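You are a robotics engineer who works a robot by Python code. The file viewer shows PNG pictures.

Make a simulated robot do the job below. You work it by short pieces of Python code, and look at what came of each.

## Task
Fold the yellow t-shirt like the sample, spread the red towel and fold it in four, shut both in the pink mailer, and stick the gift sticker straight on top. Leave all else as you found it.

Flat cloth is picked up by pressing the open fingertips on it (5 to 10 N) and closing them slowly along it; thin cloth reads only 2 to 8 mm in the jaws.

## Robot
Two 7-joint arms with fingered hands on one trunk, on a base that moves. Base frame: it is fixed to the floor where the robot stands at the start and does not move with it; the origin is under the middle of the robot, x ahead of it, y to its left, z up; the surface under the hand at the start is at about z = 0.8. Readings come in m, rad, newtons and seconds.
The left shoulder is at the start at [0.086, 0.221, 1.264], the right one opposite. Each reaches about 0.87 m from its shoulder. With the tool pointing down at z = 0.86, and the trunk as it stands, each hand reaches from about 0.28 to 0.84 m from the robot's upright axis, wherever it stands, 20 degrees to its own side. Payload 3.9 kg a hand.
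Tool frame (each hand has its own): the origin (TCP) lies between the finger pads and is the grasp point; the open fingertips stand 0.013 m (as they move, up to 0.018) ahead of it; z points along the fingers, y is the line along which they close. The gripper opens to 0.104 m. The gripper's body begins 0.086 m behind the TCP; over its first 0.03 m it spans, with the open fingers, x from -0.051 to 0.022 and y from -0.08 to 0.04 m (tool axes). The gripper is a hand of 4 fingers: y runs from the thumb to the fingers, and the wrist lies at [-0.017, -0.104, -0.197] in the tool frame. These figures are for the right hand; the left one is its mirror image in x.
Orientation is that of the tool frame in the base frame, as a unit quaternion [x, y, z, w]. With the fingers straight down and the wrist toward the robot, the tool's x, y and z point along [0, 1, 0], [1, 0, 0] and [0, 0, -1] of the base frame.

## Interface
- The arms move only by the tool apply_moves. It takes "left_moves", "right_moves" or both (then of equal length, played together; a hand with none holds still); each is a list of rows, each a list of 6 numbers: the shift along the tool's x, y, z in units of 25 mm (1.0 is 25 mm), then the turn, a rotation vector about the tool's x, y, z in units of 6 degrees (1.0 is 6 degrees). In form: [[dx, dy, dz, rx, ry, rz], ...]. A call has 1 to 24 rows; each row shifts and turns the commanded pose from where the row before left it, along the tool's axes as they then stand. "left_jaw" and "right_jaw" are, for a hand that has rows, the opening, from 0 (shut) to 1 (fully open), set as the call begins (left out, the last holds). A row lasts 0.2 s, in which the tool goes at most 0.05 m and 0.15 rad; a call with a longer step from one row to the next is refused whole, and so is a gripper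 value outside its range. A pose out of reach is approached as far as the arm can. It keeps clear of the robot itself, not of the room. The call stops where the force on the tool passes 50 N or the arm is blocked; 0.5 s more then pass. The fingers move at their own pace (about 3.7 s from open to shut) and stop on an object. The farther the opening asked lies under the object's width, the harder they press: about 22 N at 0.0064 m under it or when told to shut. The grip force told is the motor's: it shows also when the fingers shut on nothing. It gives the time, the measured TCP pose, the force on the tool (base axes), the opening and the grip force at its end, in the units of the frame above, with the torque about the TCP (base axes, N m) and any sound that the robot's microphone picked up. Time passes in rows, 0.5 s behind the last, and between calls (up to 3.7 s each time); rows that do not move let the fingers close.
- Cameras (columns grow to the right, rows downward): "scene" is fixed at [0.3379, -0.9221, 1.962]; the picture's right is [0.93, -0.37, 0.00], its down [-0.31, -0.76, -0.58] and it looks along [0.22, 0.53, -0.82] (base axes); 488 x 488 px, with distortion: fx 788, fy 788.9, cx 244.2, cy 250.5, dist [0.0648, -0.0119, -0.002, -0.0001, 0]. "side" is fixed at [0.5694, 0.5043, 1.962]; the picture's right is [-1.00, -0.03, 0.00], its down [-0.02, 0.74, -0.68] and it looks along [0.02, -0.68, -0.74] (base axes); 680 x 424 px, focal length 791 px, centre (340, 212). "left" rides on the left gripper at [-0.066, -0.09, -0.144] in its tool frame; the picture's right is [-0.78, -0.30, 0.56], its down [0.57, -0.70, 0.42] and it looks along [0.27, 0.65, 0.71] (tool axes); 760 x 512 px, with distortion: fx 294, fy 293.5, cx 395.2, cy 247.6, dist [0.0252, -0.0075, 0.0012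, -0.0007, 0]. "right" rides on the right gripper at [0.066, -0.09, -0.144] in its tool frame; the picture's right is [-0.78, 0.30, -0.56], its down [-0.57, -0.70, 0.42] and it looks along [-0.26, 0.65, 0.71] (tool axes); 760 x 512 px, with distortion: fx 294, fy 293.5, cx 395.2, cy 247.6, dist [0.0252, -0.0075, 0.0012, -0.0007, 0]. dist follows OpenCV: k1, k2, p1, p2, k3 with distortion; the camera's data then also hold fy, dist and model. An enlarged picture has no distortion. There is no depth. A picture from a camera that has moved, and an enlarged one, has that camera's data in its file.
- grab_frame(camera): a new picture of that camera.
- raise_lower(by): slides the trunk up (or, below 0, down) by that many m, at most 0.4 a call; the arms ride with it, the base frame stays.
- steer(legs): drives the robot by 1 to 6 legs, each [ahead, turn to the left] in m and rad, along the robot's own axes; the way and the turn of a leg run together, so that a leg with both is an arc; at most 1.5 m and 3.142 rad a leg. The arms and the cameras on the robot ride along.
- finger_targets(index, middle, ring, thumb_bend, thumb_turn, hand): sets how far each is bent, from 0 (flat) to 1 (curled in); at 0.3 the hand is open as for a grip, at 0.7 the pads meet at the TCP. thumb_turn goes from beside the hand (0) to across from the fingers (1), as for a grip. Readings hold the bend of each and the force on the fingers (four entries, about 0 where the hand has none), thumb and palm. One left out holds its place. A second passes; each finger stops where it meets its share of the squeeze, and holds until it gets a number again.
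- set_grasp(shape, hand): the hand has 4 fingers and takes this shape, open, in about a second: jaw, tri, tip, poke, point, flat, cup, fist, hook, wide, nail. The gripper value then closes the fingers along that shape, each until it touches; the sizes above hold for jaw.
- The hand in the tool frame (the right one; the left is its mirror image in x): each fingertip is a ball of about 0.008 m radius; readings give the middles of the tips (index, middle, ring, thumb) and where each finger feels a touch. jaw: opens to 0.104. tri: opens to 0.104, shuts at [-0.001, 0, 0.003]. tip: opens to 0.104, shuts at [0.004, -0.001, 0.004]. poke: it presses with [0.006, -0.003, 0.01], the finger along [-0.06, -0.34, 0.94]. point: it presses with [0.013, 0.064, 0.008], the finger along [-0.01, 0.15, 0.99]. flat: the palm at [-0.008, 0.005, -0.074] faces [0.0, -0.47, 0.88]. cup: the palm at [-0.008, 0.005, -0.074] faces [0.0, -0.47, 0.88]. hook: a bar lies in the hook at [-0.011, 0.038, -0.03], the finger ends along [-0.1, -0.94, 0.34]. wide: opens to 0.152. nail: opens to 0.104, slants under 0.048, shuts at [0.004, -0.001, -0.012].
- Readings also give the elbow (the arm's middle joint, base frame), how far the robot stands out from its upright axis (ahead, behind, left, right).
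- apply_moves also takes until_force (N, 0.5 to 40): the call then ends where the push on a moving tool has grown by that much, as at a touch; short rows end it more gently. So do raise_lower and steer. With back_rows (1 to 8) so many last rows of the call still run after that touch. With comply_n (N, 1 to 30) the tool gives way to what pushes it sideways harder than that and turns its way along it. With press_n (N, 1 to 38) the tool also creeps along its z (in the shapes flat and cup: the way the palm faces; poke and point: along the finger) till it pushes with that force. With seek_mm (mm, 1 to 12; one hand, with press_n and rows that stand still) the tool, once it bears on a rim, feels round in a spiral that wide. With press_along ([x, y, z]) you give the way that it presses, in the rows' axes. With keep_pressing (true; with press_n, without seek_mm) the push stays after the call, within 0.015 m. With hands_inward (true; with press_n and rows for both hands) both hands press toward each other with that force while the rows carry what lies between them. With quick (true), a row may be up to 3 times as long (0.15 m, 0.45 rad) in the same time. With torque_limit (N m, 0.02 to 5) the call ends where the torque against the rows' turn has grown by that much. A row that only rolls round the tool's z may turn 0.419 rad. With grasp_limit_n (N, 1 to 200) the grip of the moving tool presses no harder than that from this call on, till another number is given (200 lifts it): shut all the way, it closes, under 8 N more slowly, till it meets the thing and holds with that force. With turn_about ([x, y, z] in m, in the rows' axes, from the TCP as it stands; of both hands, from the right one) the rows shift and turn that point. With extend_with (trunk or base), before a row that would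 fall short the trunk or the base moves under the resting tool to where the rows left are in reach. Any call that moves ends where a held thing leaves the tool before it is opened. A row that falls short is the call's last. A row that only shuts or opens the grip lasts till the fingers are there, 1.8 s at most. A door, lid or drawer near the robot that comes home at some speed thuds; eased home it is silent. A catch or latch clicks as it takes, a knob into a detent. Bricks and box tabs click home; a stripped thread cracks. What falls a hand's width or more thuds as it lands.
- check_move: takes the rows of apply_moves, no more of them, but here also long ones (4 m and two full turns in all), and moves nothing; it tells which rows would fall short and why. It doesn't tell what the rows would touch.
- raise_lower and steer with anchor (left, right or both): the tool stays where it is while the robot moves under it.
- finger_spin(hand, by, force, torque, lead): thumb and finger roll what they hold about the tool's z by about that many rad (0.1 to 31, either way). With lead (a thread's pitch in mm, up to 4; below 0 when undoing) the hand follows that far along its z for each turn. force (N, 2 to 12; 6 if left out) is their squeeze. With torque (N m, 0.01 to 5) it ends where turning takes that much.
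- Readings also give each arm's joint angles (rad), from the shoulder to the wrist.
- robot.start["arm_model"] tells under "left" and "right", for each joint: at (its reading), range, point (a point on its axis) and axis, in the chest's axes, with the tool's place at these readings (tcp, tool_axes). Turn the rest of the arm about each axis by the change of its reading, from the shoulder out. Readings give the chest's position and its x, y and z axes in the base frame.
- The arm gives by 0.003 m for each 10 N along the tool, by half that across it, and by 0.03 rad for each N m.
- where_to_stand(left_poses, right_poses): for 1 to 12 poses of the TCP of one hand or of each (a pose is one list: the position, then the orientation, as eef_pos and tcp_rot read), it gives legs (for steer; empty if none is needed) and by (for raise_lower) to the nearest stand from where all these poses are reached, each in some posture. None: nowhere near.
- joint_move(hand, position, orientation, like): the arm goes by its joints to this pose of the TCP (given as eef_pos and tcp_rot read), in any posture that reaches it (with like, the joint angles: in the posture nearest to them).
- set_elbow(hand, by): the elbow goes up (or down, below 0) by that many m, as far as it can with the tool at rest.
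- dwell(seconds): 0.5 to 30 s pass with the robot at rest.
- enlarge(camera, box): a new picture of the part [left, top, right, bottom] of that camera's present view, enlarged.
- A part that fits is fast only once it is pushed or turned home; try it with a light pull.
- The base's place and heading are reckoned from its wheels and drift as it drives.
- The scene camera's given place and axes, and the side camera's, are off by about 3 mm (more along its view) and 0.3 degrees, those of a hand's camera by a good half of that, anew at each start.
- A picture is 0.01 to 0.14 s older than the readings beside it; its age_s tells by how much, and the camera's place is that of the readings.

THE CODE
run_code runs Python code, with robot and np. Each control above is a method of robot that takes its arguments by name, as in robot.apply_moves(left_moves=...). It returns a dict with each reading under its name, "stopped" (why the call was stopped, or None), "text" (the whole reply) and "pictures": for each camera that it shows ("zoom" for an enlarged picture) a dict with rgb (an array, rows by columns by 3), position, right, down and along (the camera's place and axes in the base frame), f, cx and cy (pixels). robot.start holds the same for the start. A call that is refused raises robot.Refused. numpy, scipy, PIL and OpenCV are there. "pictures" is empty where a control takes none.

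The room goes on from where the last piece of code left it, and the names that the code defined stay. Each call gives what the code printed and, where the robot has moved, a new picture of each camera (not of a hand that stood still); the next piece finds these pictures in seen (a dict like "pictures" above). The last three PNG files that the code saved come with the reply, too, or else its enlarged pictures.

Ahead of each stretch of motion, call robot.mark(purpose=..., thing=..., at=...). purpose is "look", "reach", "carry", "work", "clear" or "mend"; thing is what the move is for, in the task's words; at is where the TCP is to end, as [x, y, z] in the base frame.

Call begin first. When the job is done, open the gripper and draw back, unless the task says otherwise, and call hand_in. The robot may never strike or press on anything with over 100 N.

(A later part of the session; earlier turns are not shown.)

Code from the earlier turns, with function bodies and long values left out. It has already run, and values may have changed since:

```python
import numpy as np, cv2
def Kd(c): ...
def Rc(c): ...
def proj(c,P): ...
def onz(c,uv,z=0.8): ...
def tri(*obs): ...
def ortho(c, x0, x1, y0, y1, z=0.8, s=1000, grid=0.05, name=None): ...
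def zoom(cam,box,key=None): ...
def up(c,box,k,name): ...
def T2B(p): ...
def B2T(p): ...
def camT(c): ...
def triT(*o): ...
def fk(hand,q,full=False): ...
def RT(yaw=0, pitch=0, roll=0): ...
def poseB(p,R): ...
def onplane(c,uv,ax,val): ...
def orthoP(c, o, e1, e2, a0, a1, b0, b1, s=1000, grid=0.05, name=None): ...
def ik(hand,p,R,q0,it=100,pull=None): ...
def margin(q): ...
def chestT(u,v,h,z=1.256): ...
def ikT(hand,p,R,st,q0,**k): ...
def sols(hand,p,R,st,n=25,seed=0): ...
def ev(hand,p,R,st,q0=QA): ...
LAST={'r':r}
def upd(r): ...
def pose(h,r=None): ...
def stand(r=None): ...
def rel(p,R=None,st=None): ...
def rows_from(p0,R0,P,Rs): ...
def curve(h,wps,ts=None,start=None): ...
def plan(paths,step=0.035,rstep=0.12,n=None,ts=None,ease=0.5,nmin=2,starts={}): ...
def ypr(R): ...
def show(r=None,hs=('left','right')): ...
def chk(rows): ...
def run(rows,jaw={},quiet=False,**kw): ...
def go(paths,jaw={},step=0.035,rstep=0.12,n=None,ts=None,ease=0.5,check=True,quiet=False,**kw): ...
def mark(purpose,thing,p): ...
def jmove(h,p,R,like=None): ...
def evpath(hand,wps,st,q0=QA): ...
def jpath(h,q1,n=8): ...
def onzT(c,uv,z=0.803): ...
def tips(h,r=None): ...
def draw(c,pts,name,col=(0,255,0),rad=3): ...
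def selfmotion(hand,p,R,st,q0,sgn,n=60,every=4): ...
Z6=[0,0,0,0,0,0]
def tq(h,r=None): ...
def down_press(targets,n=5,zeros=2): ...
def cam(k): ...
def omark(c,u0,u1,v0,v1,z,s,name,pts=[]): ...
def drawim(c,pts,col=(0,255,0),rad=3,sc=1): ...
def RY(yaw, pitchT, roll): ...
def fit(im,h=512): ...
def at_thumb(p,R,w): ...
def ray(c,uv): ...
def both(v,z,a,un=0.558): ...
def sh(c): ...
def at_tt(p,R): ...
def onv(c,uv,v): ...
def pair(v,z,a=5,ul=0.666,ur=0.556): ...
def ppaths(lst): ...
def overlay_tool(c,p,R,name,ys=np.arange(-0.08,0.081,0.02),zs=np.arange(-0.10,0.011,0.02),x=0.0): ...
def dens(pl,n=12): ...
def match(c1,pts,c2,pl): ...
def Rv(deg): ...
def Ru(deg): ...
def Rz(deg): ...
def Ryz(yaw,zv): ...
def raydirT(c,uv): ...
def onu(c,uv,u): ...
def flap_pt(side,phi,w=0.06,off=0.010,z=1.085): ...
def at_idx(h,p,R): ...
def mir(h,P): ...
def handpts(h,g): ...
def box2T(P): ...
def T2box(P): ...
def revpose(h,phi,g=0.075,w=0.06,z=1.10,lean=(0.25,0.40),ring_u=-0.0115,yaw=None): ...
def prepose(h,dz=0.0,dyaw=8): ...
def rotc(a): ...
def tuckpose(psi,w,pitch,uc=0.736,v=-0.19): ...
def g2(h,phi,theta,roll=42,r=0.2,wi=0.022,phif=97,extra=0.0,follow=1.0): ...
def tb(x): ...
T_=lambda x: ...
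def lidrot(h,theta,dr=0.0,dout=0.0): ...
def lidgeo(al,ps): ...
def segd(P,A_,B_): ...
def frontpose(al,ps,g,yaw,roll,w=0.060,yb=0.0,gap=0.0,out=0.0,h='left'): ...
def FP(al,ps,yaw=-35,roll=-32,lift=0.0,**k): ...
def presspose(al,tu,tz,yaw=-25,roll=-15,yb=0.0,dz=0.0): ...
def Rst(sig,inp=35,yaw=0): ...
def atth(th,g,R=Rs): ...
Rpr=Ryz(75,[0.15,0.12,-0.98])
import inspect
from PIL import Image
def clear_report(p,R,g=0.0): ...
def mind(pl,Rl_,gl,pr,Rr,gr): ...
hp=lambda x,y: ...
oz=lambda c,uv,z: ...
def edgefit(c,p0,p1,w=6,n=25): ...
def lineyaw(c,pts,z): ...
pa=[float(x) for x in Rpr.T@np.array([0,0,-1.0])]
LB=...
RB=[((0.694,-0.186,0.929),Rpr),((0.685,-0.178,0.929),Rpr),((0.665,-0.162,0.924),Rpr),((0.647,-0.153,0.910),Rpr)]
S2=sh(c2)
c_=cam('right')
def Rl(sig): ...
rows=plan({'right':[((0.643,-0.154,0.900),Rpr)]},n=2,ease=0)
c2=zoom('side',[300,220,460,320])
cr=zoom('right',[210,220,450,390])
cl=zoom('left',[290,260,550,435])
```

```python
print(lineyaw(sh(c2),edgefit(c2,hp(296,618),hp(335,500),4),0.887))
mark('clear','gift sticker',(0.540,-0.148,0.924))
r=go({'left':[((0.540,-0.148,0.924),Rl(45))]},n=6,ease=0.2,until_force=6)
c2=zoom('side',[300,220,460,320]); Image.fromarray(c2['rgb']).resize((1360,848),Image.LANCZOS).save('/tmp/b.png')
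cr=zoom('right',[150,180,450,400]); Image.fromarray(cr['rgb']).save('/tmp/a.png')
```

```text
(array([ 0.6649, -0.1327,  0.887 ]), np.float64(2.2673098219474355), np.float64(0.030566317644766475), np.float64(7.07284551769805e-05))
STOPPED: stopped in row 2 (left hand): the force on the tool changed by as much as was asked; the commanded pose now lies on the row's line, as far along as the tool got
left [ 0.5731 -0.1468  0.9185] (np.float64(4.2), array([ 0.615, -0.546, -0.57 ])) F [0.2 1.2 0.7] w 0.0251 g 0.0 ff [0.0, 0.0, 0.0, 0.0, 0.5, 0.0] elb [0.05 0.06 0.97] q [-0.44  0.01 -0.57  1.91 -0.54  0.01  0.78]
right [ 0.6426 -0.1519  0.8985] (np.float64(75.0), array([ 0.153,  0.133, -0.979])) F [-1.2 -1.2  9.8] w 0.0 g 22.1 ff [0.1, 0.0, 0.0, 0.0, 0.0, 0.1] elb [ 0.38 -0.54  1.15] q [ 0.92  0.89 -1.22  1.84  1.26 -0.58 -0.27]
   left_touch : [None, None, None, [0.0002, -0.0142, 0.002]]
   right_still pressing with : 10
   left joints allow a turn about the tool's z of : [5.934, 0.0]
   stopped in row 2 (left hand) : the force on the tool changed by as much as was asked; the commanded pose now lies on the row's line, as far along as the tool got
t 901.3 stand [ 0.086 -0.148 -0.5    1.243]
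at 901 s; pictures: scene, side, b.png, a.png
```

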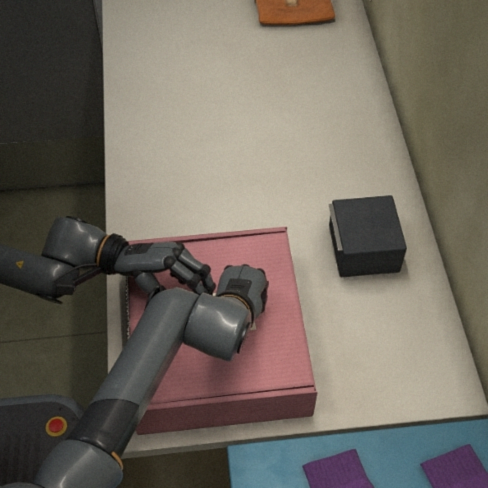

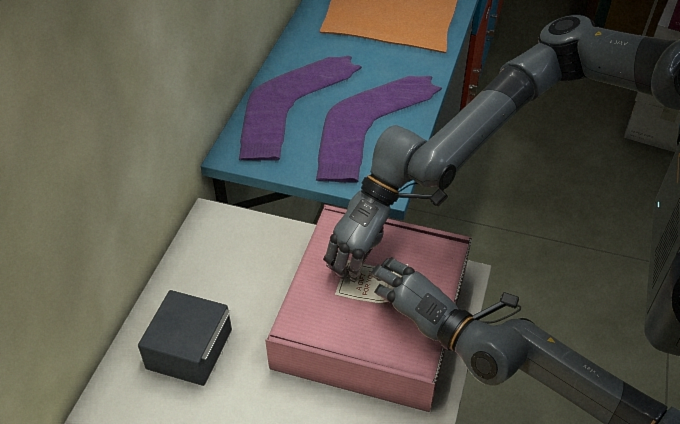

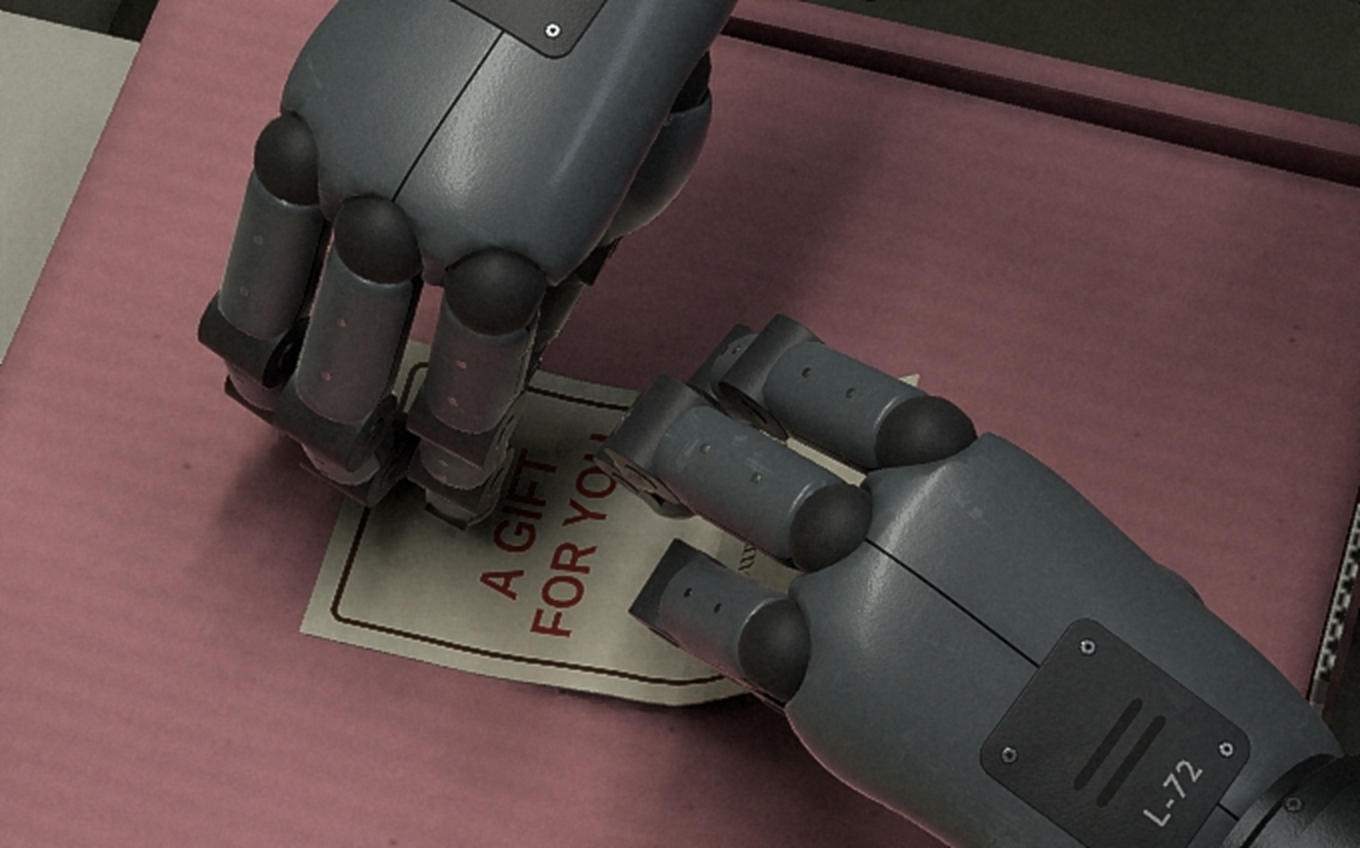

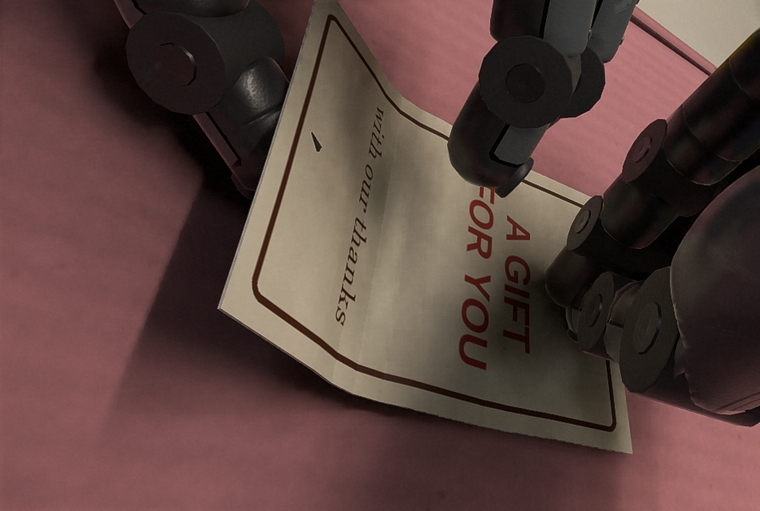

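```python
r=go({'left':[((0.540,-0.147,0.921),Rl(45))]},n=6,ease=0.0,until_force=10)
c2=zoom('side',[300,220,460,320]); Image.fromarray(c2['rgb']).resize((1360,848),Image.LANCZOS).save('/tmp/b.png')
cr=zoom('right',[150,180,450,400]); Image.fromarray(cr['rgb']).save('/tmp/a.png')
```

```text
left [ 0.5414 -0.1474  0.9212] (np.float64(3.6), array([ 0.607, -0.549, -0.574])) F [ 0.3 -0.1  0.8] w 0.0268 g 0.1 ff [0.0, 0.1, 0.0, 0.1, 0.0, 0.0] elb [0.02 0.06 0.98] q [-0.54  0.04 -0.61  1.98 -0.56  0.02  0.77]
right [ 0.6425 -0.1517  0.8986] (np.float64(75.0), array([ 0.151,  0.135, -0.979])) F [-1.7 -0.2  9.7] w 0.0 g 22.0 ff [0.0, 0.0, 0.0, 0.0, 0.1, 0.0] elb [ 0.38 -0.54  1.15] q [ 0.92  0.89 -1.21  1.84  1.26 -0.58 -0.27]
   right_still pressing with : 10
   left joints allow a turn about the tool's z of : [5.934, 0.0]
t 903.9 stand [ 0.086 -0.148 -0.5    1.243]
at 904 s; pictures: scene, left, side, b.png, a.png
```

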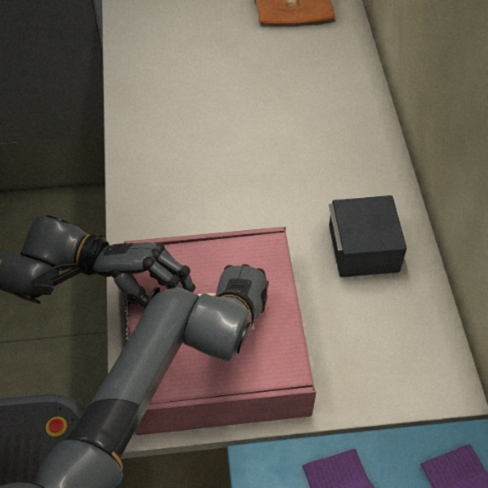

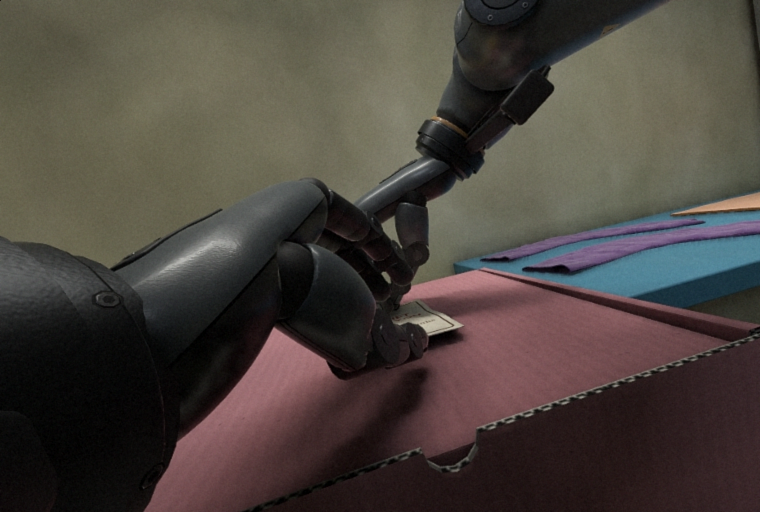

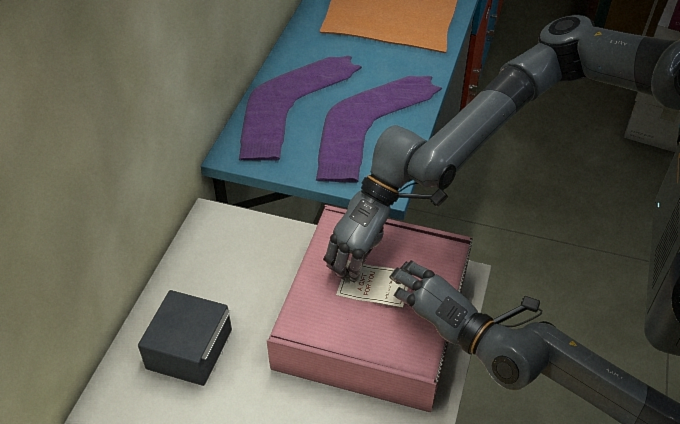

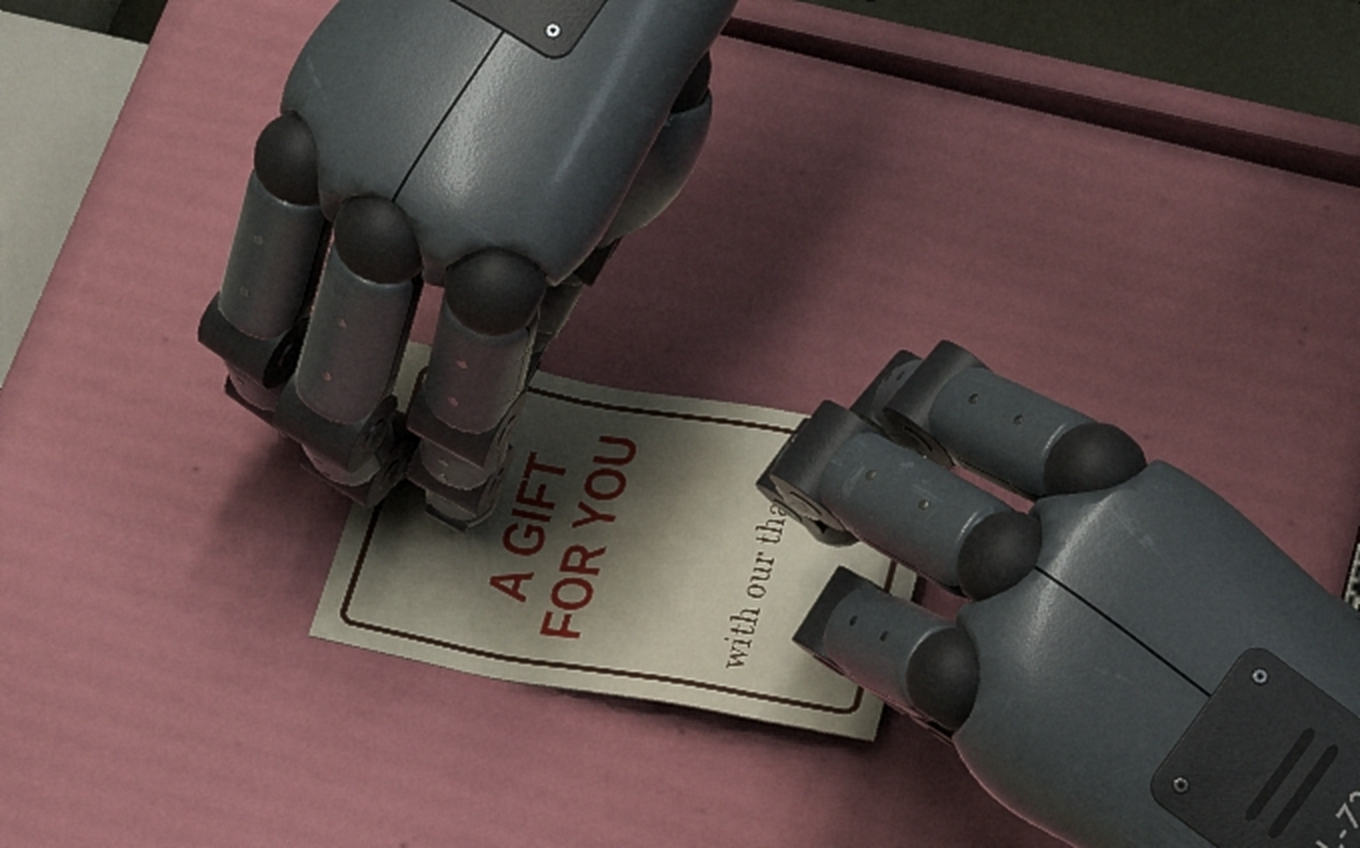

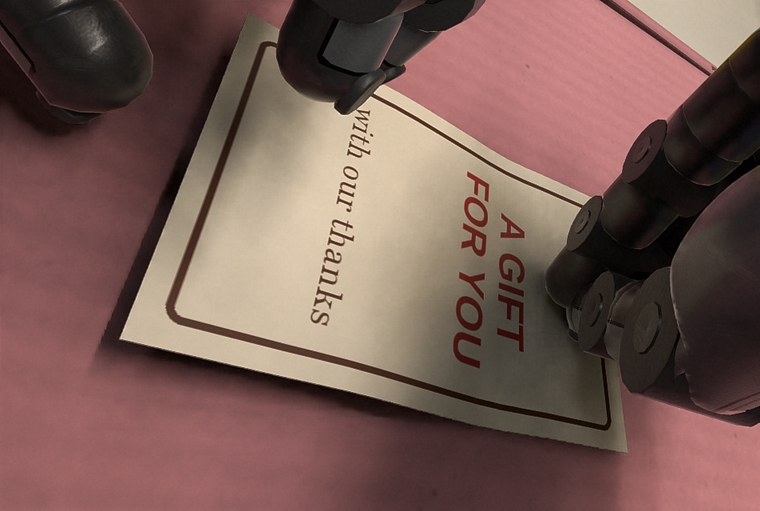

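```python
S2=sh(c2)
print(oz(c2,hp(310,635),0.887), lineyaw(S2,edgefit(c2,hp(314,625),hp(350,510),4),0.887))
print('hinge',lineyaw(S2,edgefit(c2,hp(143,55),hp(10,365),4),0.889))
print('NL',triT((S2,hp(874,740)),(cr,(249,13))), 'FR',np.ravel(onzT(cr,(627,452),0.887)))
Rrest=RT(20,35,0); print(Rrest)
for end in [((0.50,0.12,1.02),Rl(65)),((0.48,0.15,1.03),Rz(10)@Rst(70,25))]:
    print(chk(plan({'left':[((0.535,-0.125,0.95),Rl(46)),((0.52,-0.03,0.995),Rl(54)),end]},step=0.04)))
```

```text
[ 0.6602 -0.1143  0.887 ] (array([ 0.6614, -0.1317,  0.887 ]), np.float64(2.2227688816779505), np.float64(0.029594911981163707), np.float64(6.164390757339157e-05))
hinge (array([ 0.7393, -0.2038,  0.889 ]), np.float64(0.4057299636932328), np.float64(0.08871976745787633), np.float64(6.407064264795846e-05))
NL (array([ 0.5451, -0.117 ,  0.895 ]), [0.0009, 0.0009]) FR [ 0.6665 -0.1838  0.887 ]
[[-0.342   0.7698  0.539 ]
 [ 0.9397  0.2802  0.1962]
 [ 0.      0.5736 -0.8192]]
every row is in reach
left hand would fall short: row 11 (row 11: joint 1, 4 at its end (1 is at the shoulder); short by 0.017 m and 0.035 rad; another posture of the arm reaches the last pose; with extend_with the robot looks for a place from which the rows are in reach)
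at 904 s; pictures: scene, side
```

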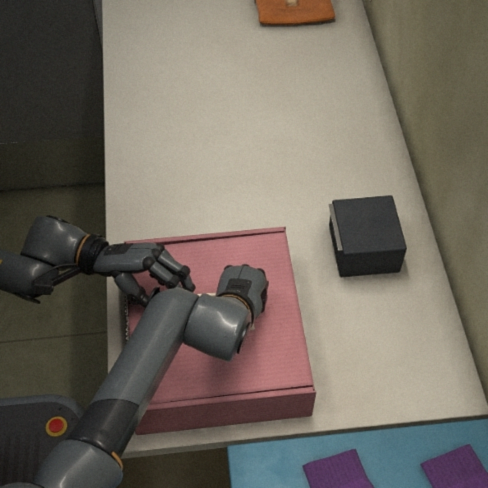

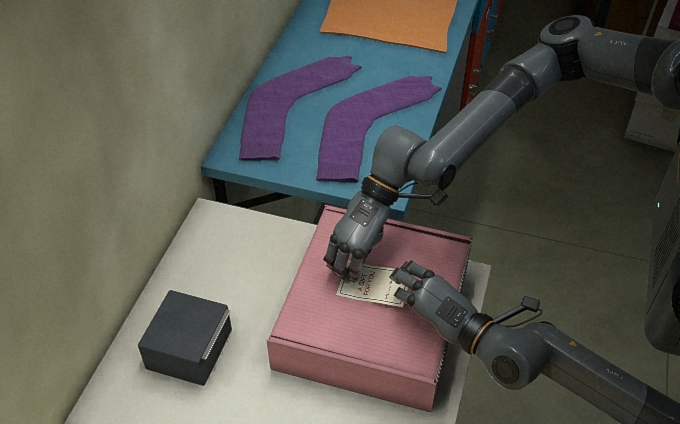

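```python
LW=[((0.535,-0.125,0.95),Rl(46)),((0.52,-0.03,0.995),Rl(54)),((0.50,0.12,1.02),Rl(65))]
RW=[((0.641,-0.153,0.912),Rpr),((0.622,-0.154,0.917),Rpr),((0.606,-0.155,0.908),Rpr)]
rows=plan({'left':LW,'right':RW},n=11,ease=0.6); t=chk(rows); print(t)
if 'would fall short' not in t:
    mark('clear','gift sticker',(0.50,0.12,1.02))
    r=run(rows,jaw={'left':1.0},quiet=True)
    def dab(u,v,n=10,hold=5):
        mark('work','gift sticker',(u,v,0.897))
        rows=plan({'right':[((u,v,0.898),Rpr)]},n=2,ease=0)
        return run({'right':rows['right']+[Z6]*hold},press_n=n,press_along=pa,quiet=True)
    r=dab(0.606,-0.155); show(r)
    cr=zoom('right',[200,200,500,420]); Image.fromarray(cr['rgb']).save('/tmp/a.png')
    mark('work','gift sticker',(0.568,-0.156,0.897))
    r=go({'right':[((0.603,-0.155,0.911),Rpr),((0.585,-0.1555,0.915),Rpr),((0.568,-0.156,0.907),Rpr)]},n=5,quiet=True)
    r=dab(0.568,-0.156); show(r)
    c2=zoom('side',[300,220,460,320]); Image.fromarray(c2['rgb']).resize((1360,848),Image.LANCZOS).save('/tmp/b.png')
    cr=zoom('right',[250,200,550,420]); Image.fromarray(cr['rgb']).save('/tmp/c.png')
```

```text
every row is in reach
left [0.4984 0.1195 1.0194] (np.float64(3.3), array([ 0.379, -0.566, -0.732])) F [ 0.  -0.1  0.8] w 0.1017 g 0.1 ff [0.0, 0.0, 0.1, 0.0, 0.0, 0.0] elb [0.01 0.33 1.2 ] q [-0.96  1.18  0.21  2.45  0.28 -0.03  1.25]
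right [ 0.6063 -0.1542  0.8979] (np.float64(75.1), array([ 0.153,  0.124, -0.98 ])) F [-0.1 -0.2  9.2] w 0.0 g 21.6 ff [0.0, 0.1, 0.0, 0.1, 0.1, 0.0] elb [ 0.36 -0.56  1.14] q [ 0.85  0.94 -1.21  1.98  1.11 -0.59 -0.14]
   left_mean force : [0.0, -0.13, 0.63]
   right_mean force : [-1.28, -1.94, 10.02]
   right joints allow a turn about the tool's z of : [2.443, -3.142]
t 909.1 stand [ 0.086 -0.148 -0.5    1.243]
left [0.4987 0.1199 1.0194] (np.float64(3.3), array([ 0.379, -0.566, -0.732])) F [ 0.2 -0.   0.7] w 0.1017 g 0.1 ff [0.0, 0.0, 0.1, 0.0, 0.1, 0.0] elb [0.01 0.33 1.2 ] q [-0.96  1.18  0.21  2.45  0.28 -0.03  1.25]
right [ 0.568  -0.1556  0.8976] (np.float64(75.1), array([ 0.151,  0.126, -0.981])) F [ 0.7 -0.5  8.6] w 0.0 g 6.1 ff [10.1, 0.0, 0.1, 0.0, 0.1, 0.0] elb [ 0.34 -0.57  1.14] q [ 0.76  1.   -1.2   2.11  0.96 -0.6  -0.04]
   left_mean force : [0.19, -0.14, 0.59]
   right_mean force : [0.66, -0.54, 10.36]
   right_touch : [[0.0082, 0.0034, 0.0085], None, None, None]
   right joints allow a turn about the tool's z of : [2.443, -3.491]
t 912.5 stand [ 0.086 -0.148 -0.5    1.243]
at 913 s; pictures: scene, right, left, side, a.png, b.png, c.png
```

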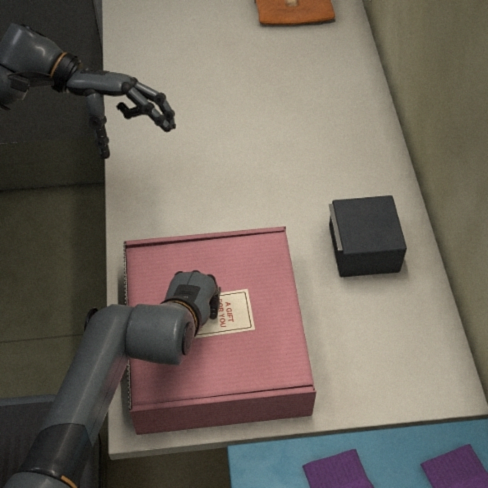

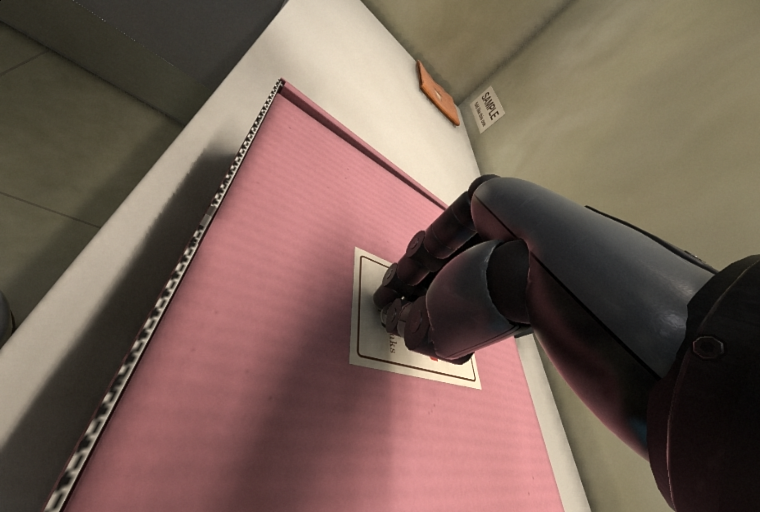

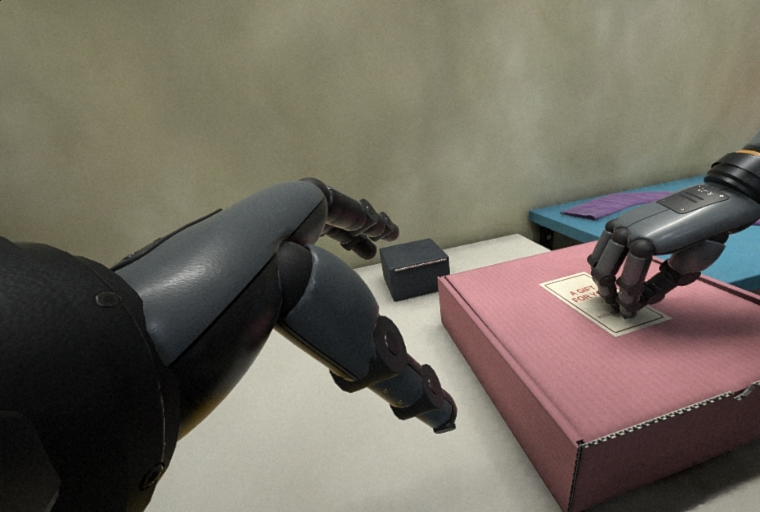

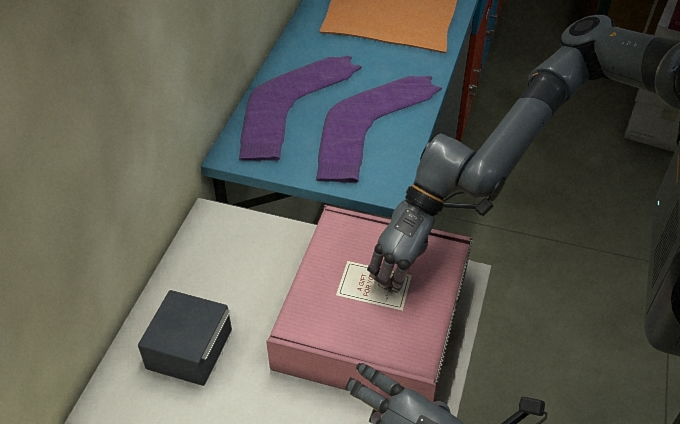

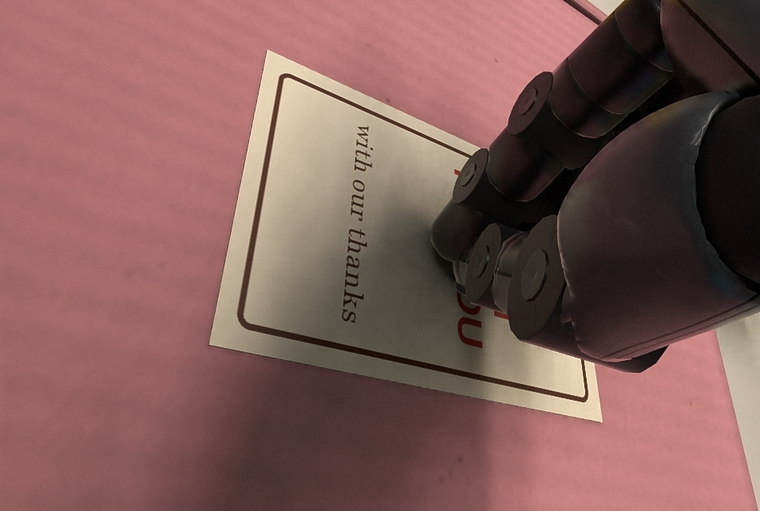

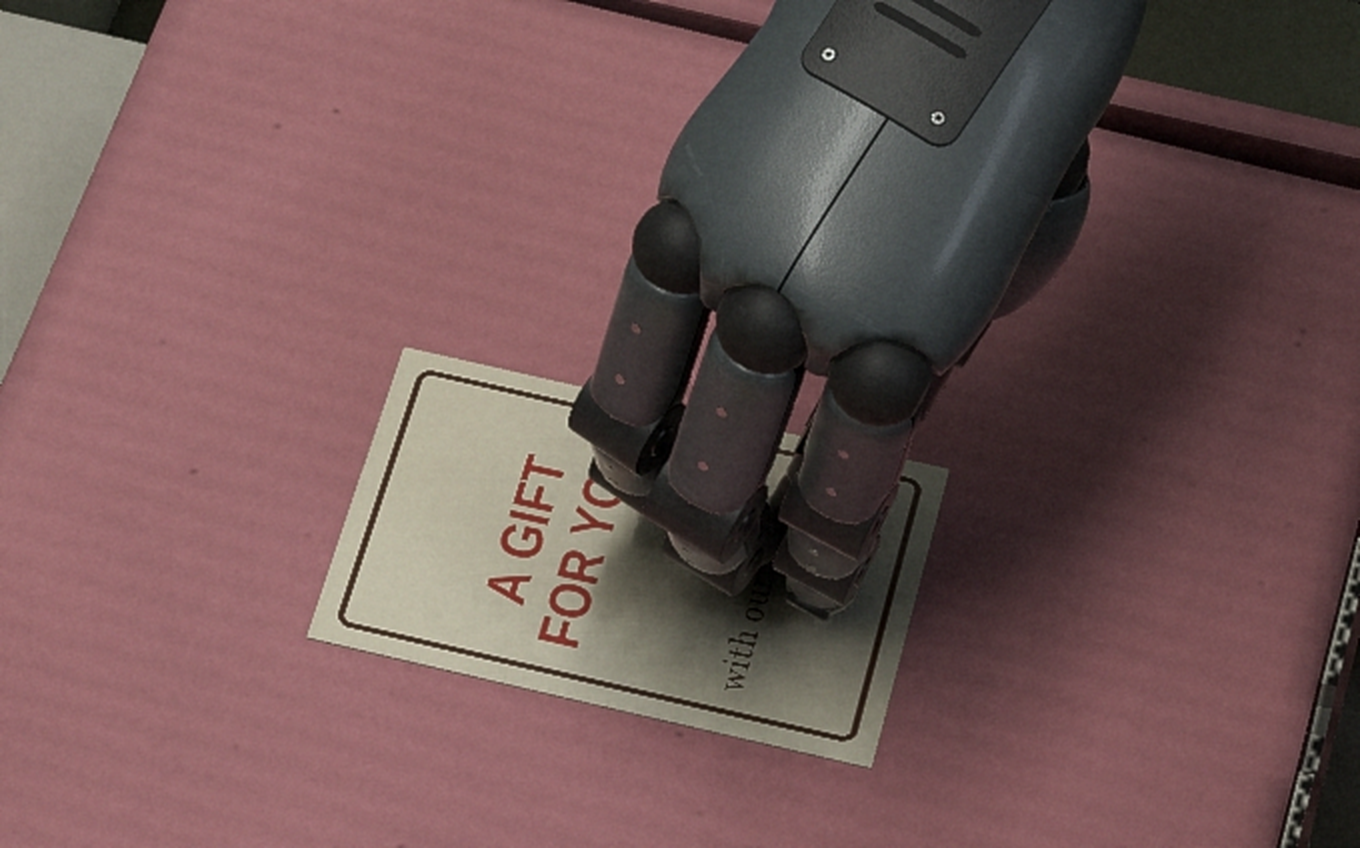

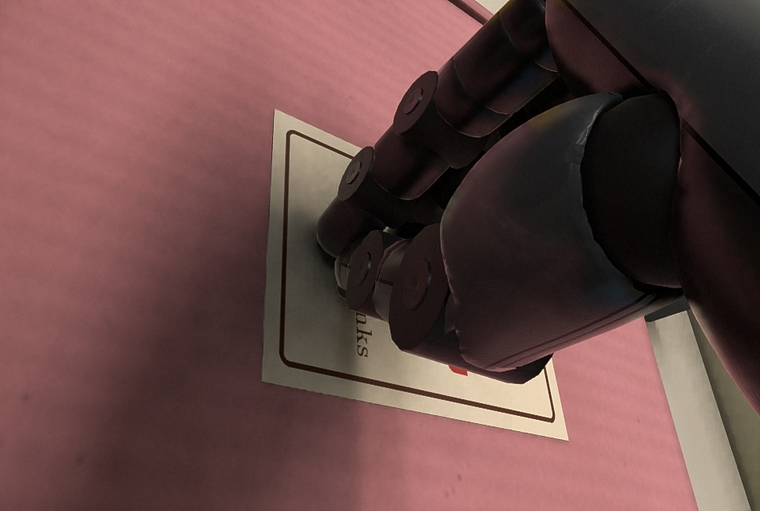

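```python
cl=zoom('left',[560,240,700,335]); Image.fromarray(cl['rgb']).save('/tmp/a.png')
cr=zoom('right',[350,265,450,335]); Image.fromarray(cr['rgb']).save('/tmp/b.png')
r=LAST['r']; print({k:r[k] for k in r if k.startswith('right')}); print(tips('right'))
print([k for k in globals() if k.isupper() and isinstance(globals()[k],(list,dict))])
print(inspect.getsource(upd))
```

```text
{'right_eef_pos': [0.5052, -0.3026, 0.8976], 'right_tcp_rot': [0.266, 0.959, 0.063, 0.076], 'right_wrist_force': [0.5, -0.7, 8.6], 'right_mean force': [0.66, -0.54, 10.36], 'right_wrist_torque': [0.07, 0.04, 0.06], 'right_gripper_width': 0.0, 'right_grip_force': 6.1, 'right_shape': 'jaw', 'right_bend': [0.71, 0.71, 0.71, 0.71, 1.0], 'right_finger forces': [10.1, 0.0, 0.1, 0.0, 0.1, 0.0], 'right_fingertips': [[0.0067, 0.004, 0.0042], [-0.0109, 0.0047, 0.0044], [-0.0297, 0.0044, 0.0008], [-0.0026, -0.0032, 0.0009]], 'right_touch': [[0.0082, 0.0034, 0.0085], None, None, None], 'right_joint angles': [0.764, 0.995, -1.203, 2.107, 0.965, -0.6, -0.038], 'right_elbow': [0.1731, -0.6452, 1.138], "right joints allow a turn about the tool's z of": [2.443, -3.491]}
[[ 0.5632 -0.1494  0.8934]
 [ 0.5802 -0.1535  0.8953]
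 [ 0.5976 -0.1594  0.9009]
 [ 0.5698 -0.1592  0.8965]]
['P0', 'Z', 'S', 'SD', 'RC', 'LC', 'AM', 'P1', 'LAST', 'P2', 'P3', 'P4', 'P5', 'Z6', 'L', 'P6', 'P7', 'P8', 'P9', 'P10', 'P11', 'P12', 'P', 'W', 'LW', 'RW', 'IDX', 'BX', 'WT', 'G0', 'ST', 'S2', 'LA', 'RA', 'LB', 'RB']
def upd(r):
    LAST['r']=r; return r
at 913 s; pictures: a.png, b.png
```

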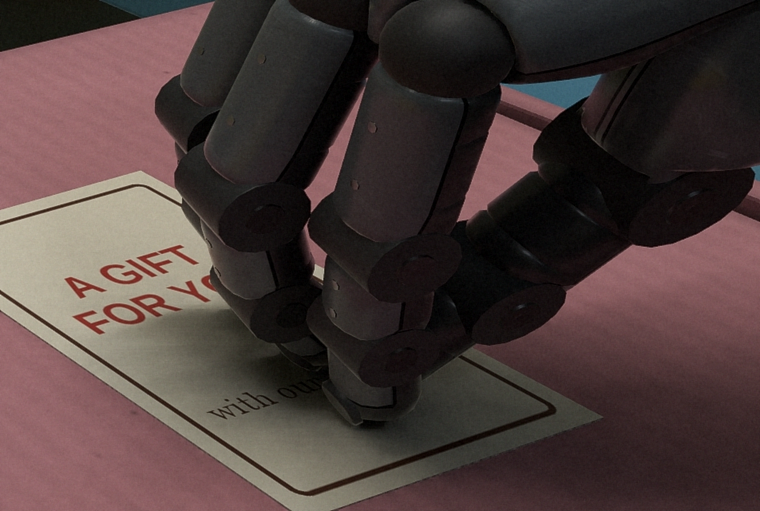

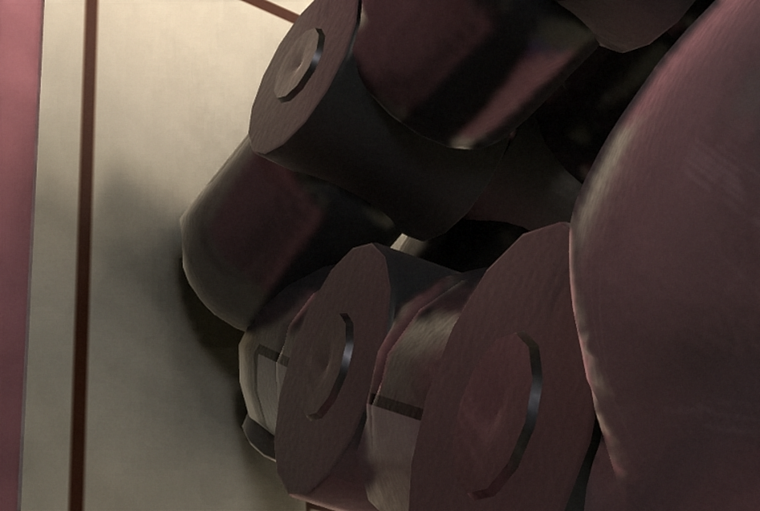

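```python
mark('clear','gift sticker',(0.562,-0.165,0.940))
r=go({'right':[((0.568,-0.156,0.912),Rpr),((0.562,-0.165,0.940),Rpr)]},n=4,ease=0.3)
cl=zoom('left',[530,250,690,358]); Image.fromarray(cl['rgb']).resize((1520,1024),Image.LANCZOS).save('/tmp/a.png')
c2=zoom('side',[300,235,460,335]); Image.fromarray(c2['rgb']).resize((1360,848),Image.LANCZOS).save('/tmp/b.png')
```

```text
left [0.4994 0.1198 1.0191] (np.float64(3.3), array([ 0.379, -0.566, -0.732])) F [0.1 0.1 0.6] w 0.1017 g 0.0 ff [0.0, 0.0, 0.0, 0.0, 0.1, 0.1] elb [0.01 0.33 1.2 ] q [-0.96  1.18  0.21  2.45  0.28 -0.03  1.25]
right [ 0.5622 -0.1655  0.9344] (np.float64(74.9), array([ 0.147,  0.111, -0.983])) F [ 0.1 -0.4  0. ] w 0.0 g 3.1 ff [0.0, 0.1, 0.0, 0.0, 0.0, 0.0] elb [ 0.34 -0.59  1.16] q [ 0.8   1.08 -1.16  2.2   1.03 -0.66 -0.01]
   right joints allow a turn about the tool's z of : [2.269, -3.491]
t 913.8 stand [ 0.086 -0.148 -0.5    1.243]
at 914 s; pictures: scene, right, side, a.png, b.png
```

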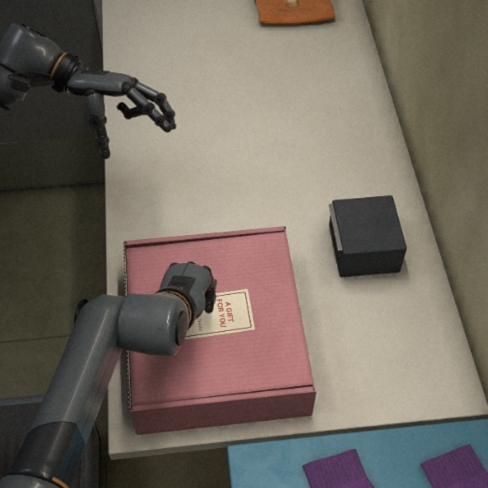

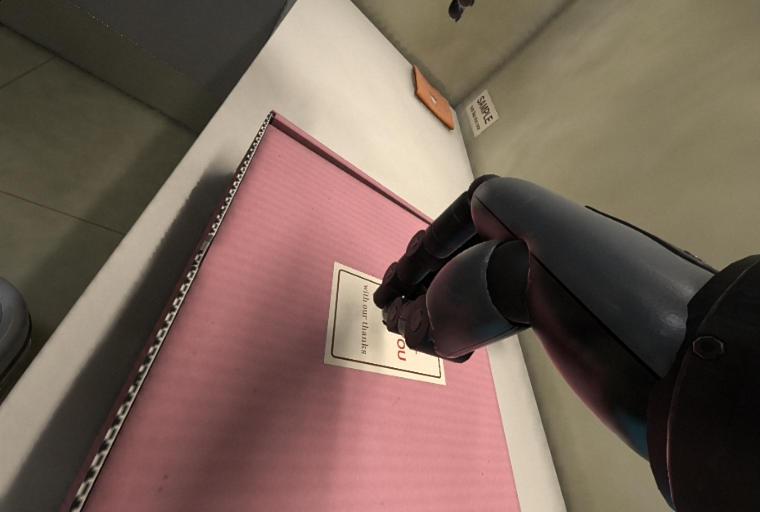

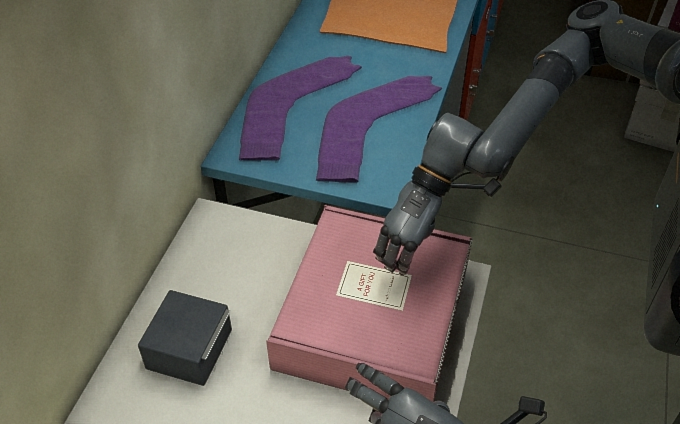

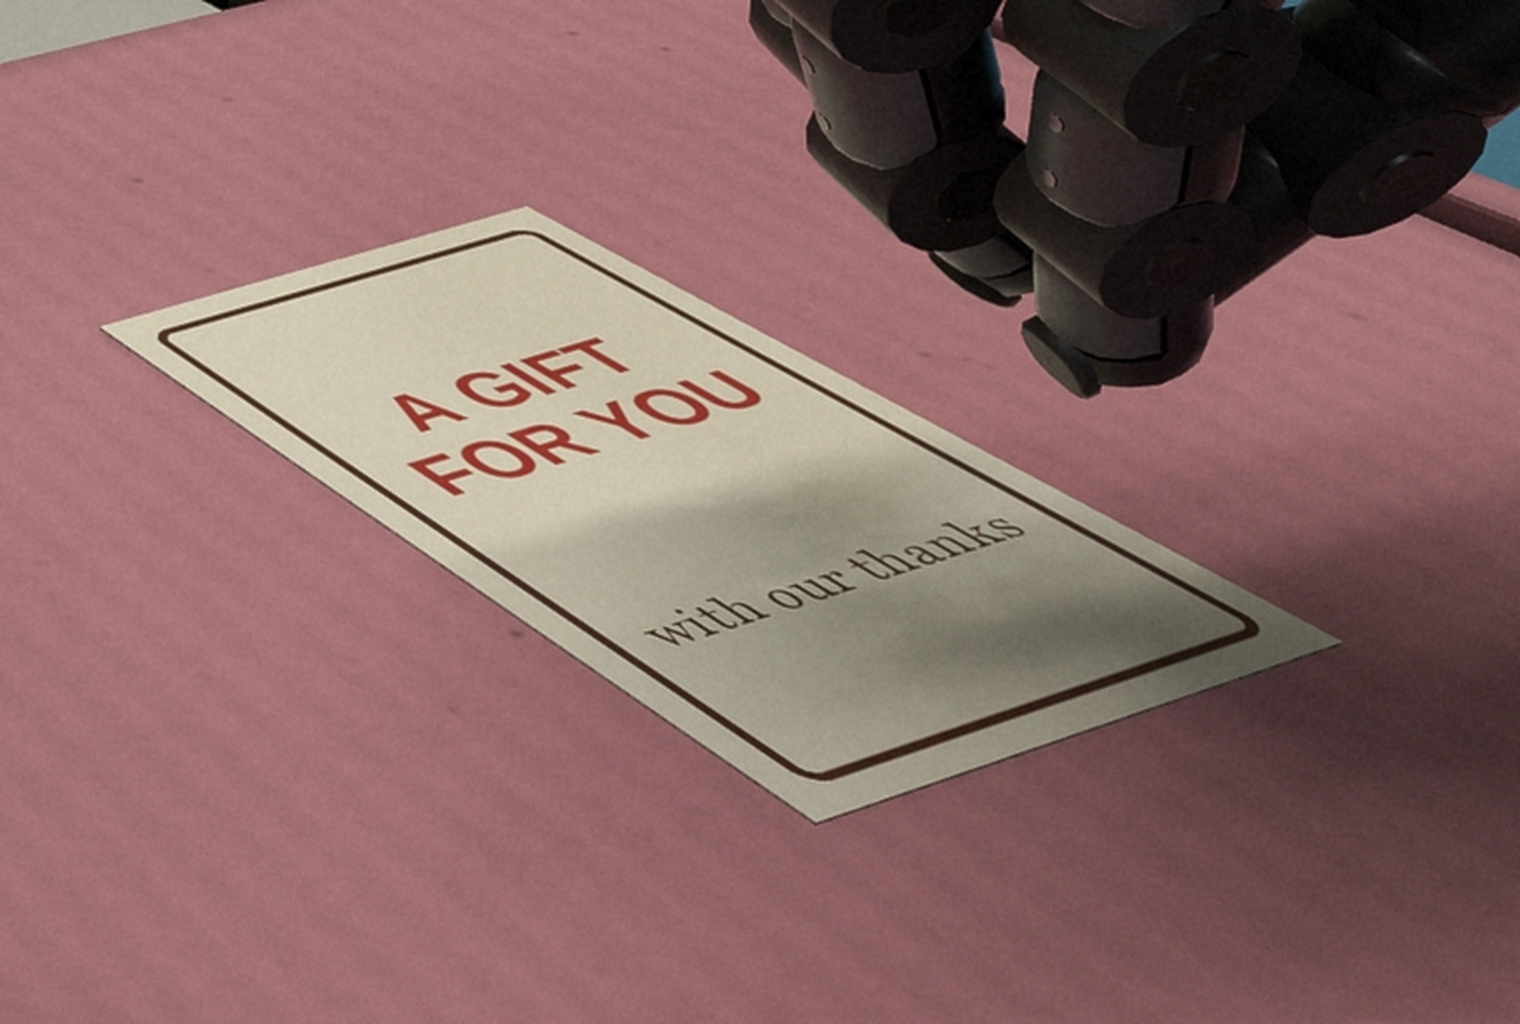

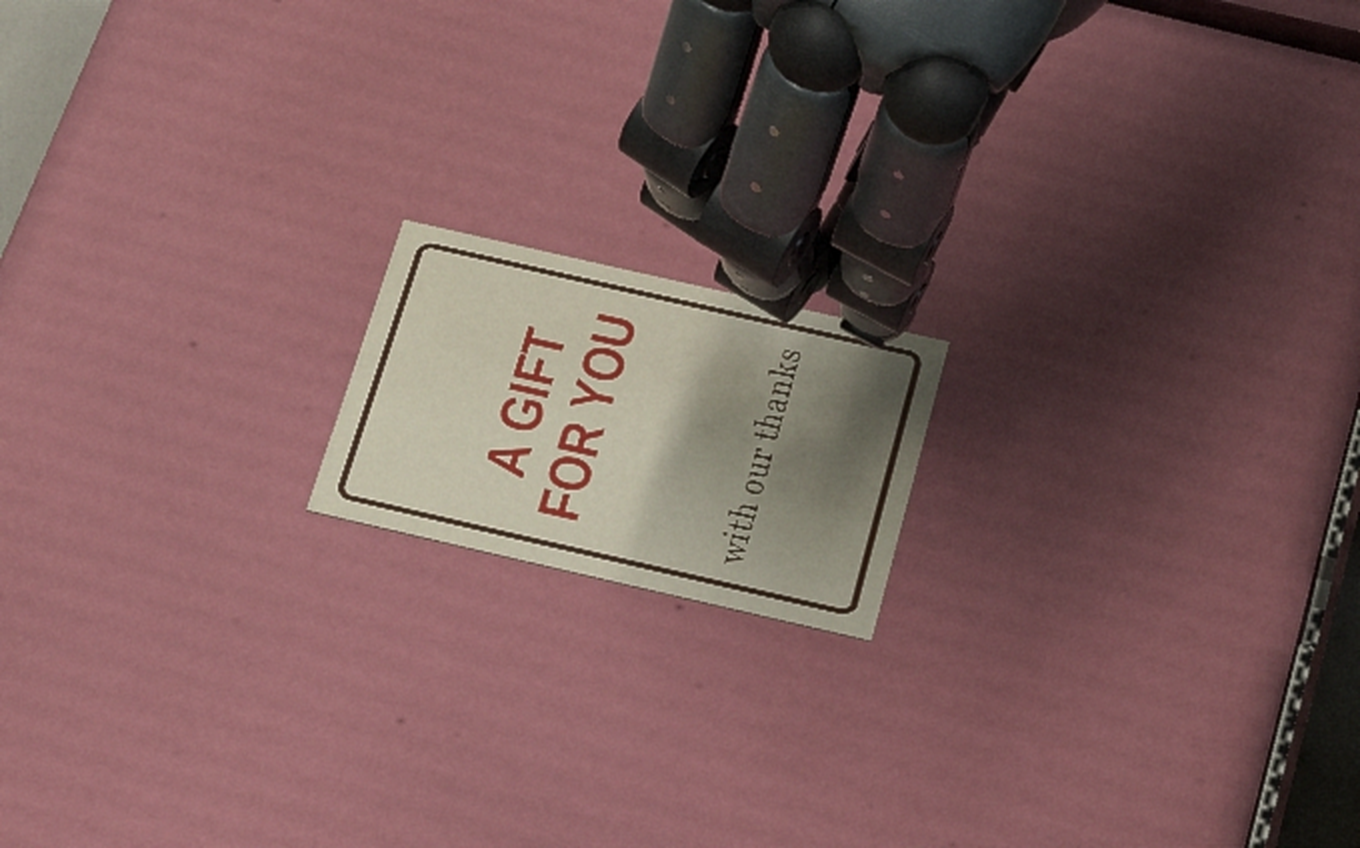

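```python
Rq=Ryz(75,[0.048,-0.054,-0.997])
mark('work','gift sticker',(0.608,-0.212,0.899))
r=go({'right':[((0.590,-0.195,0.932),Ryz(75,[0.09,0.02,-0.995])),((0.608,-0.212,0.914),Rq)]},jaw={'right':1.0},n=12,ease=0.6)
print(tips('right'))
cl=zoom('left',[530,220,730,355]); Image.fromarray(cl['rgb']).resize((1520,1024),Image.LANCZOS).save('/tmp/a.png')
```

```text
left [0.4996 0.1199 1.0189] (np.float64(3.3), array([ 0.379, -0.566, -0.732])) F [ 0.3 -0.1  0.7] w 0.1017 g 0.1 ff [0.0, 0.1, 0.0, 0.0, 0.0, 0.0] elb [0.01 0.33 1.2 ] q [-0.96  1.18  0.21  2.45  0.28 -0.03  1.25]
right [ 0.6081 -0.2125  0.9138] (np.float64(74.8), array([ 0.052, -0.05 , -0.997])) F [ 0.2 -0.1  0.1] w 0.0942 g 0.1 ff [0.0, 0.0, 0.1, 0.1, 0.1, 0.0] elb [ 0.36 -0.57  1.18] q [ 0.94  1.04 -1.18  1.99  1.32 -0.81 -0.22]
   right joints allow a turn about the tool's z of : [2.094, -2.967]
t 916.7 stand [ 0.086 -0.148 -0.5    1.243]
[[ 0.6121 -0.1524  0.9084]
 [ 0.6344 -0.158   0.9085]
 [ 0.6573 -0.1641  0.9143]
 [ 0.5927 -0.2701  0.9152]]
at 918 s; pictures: scene, right, side, a.png
```

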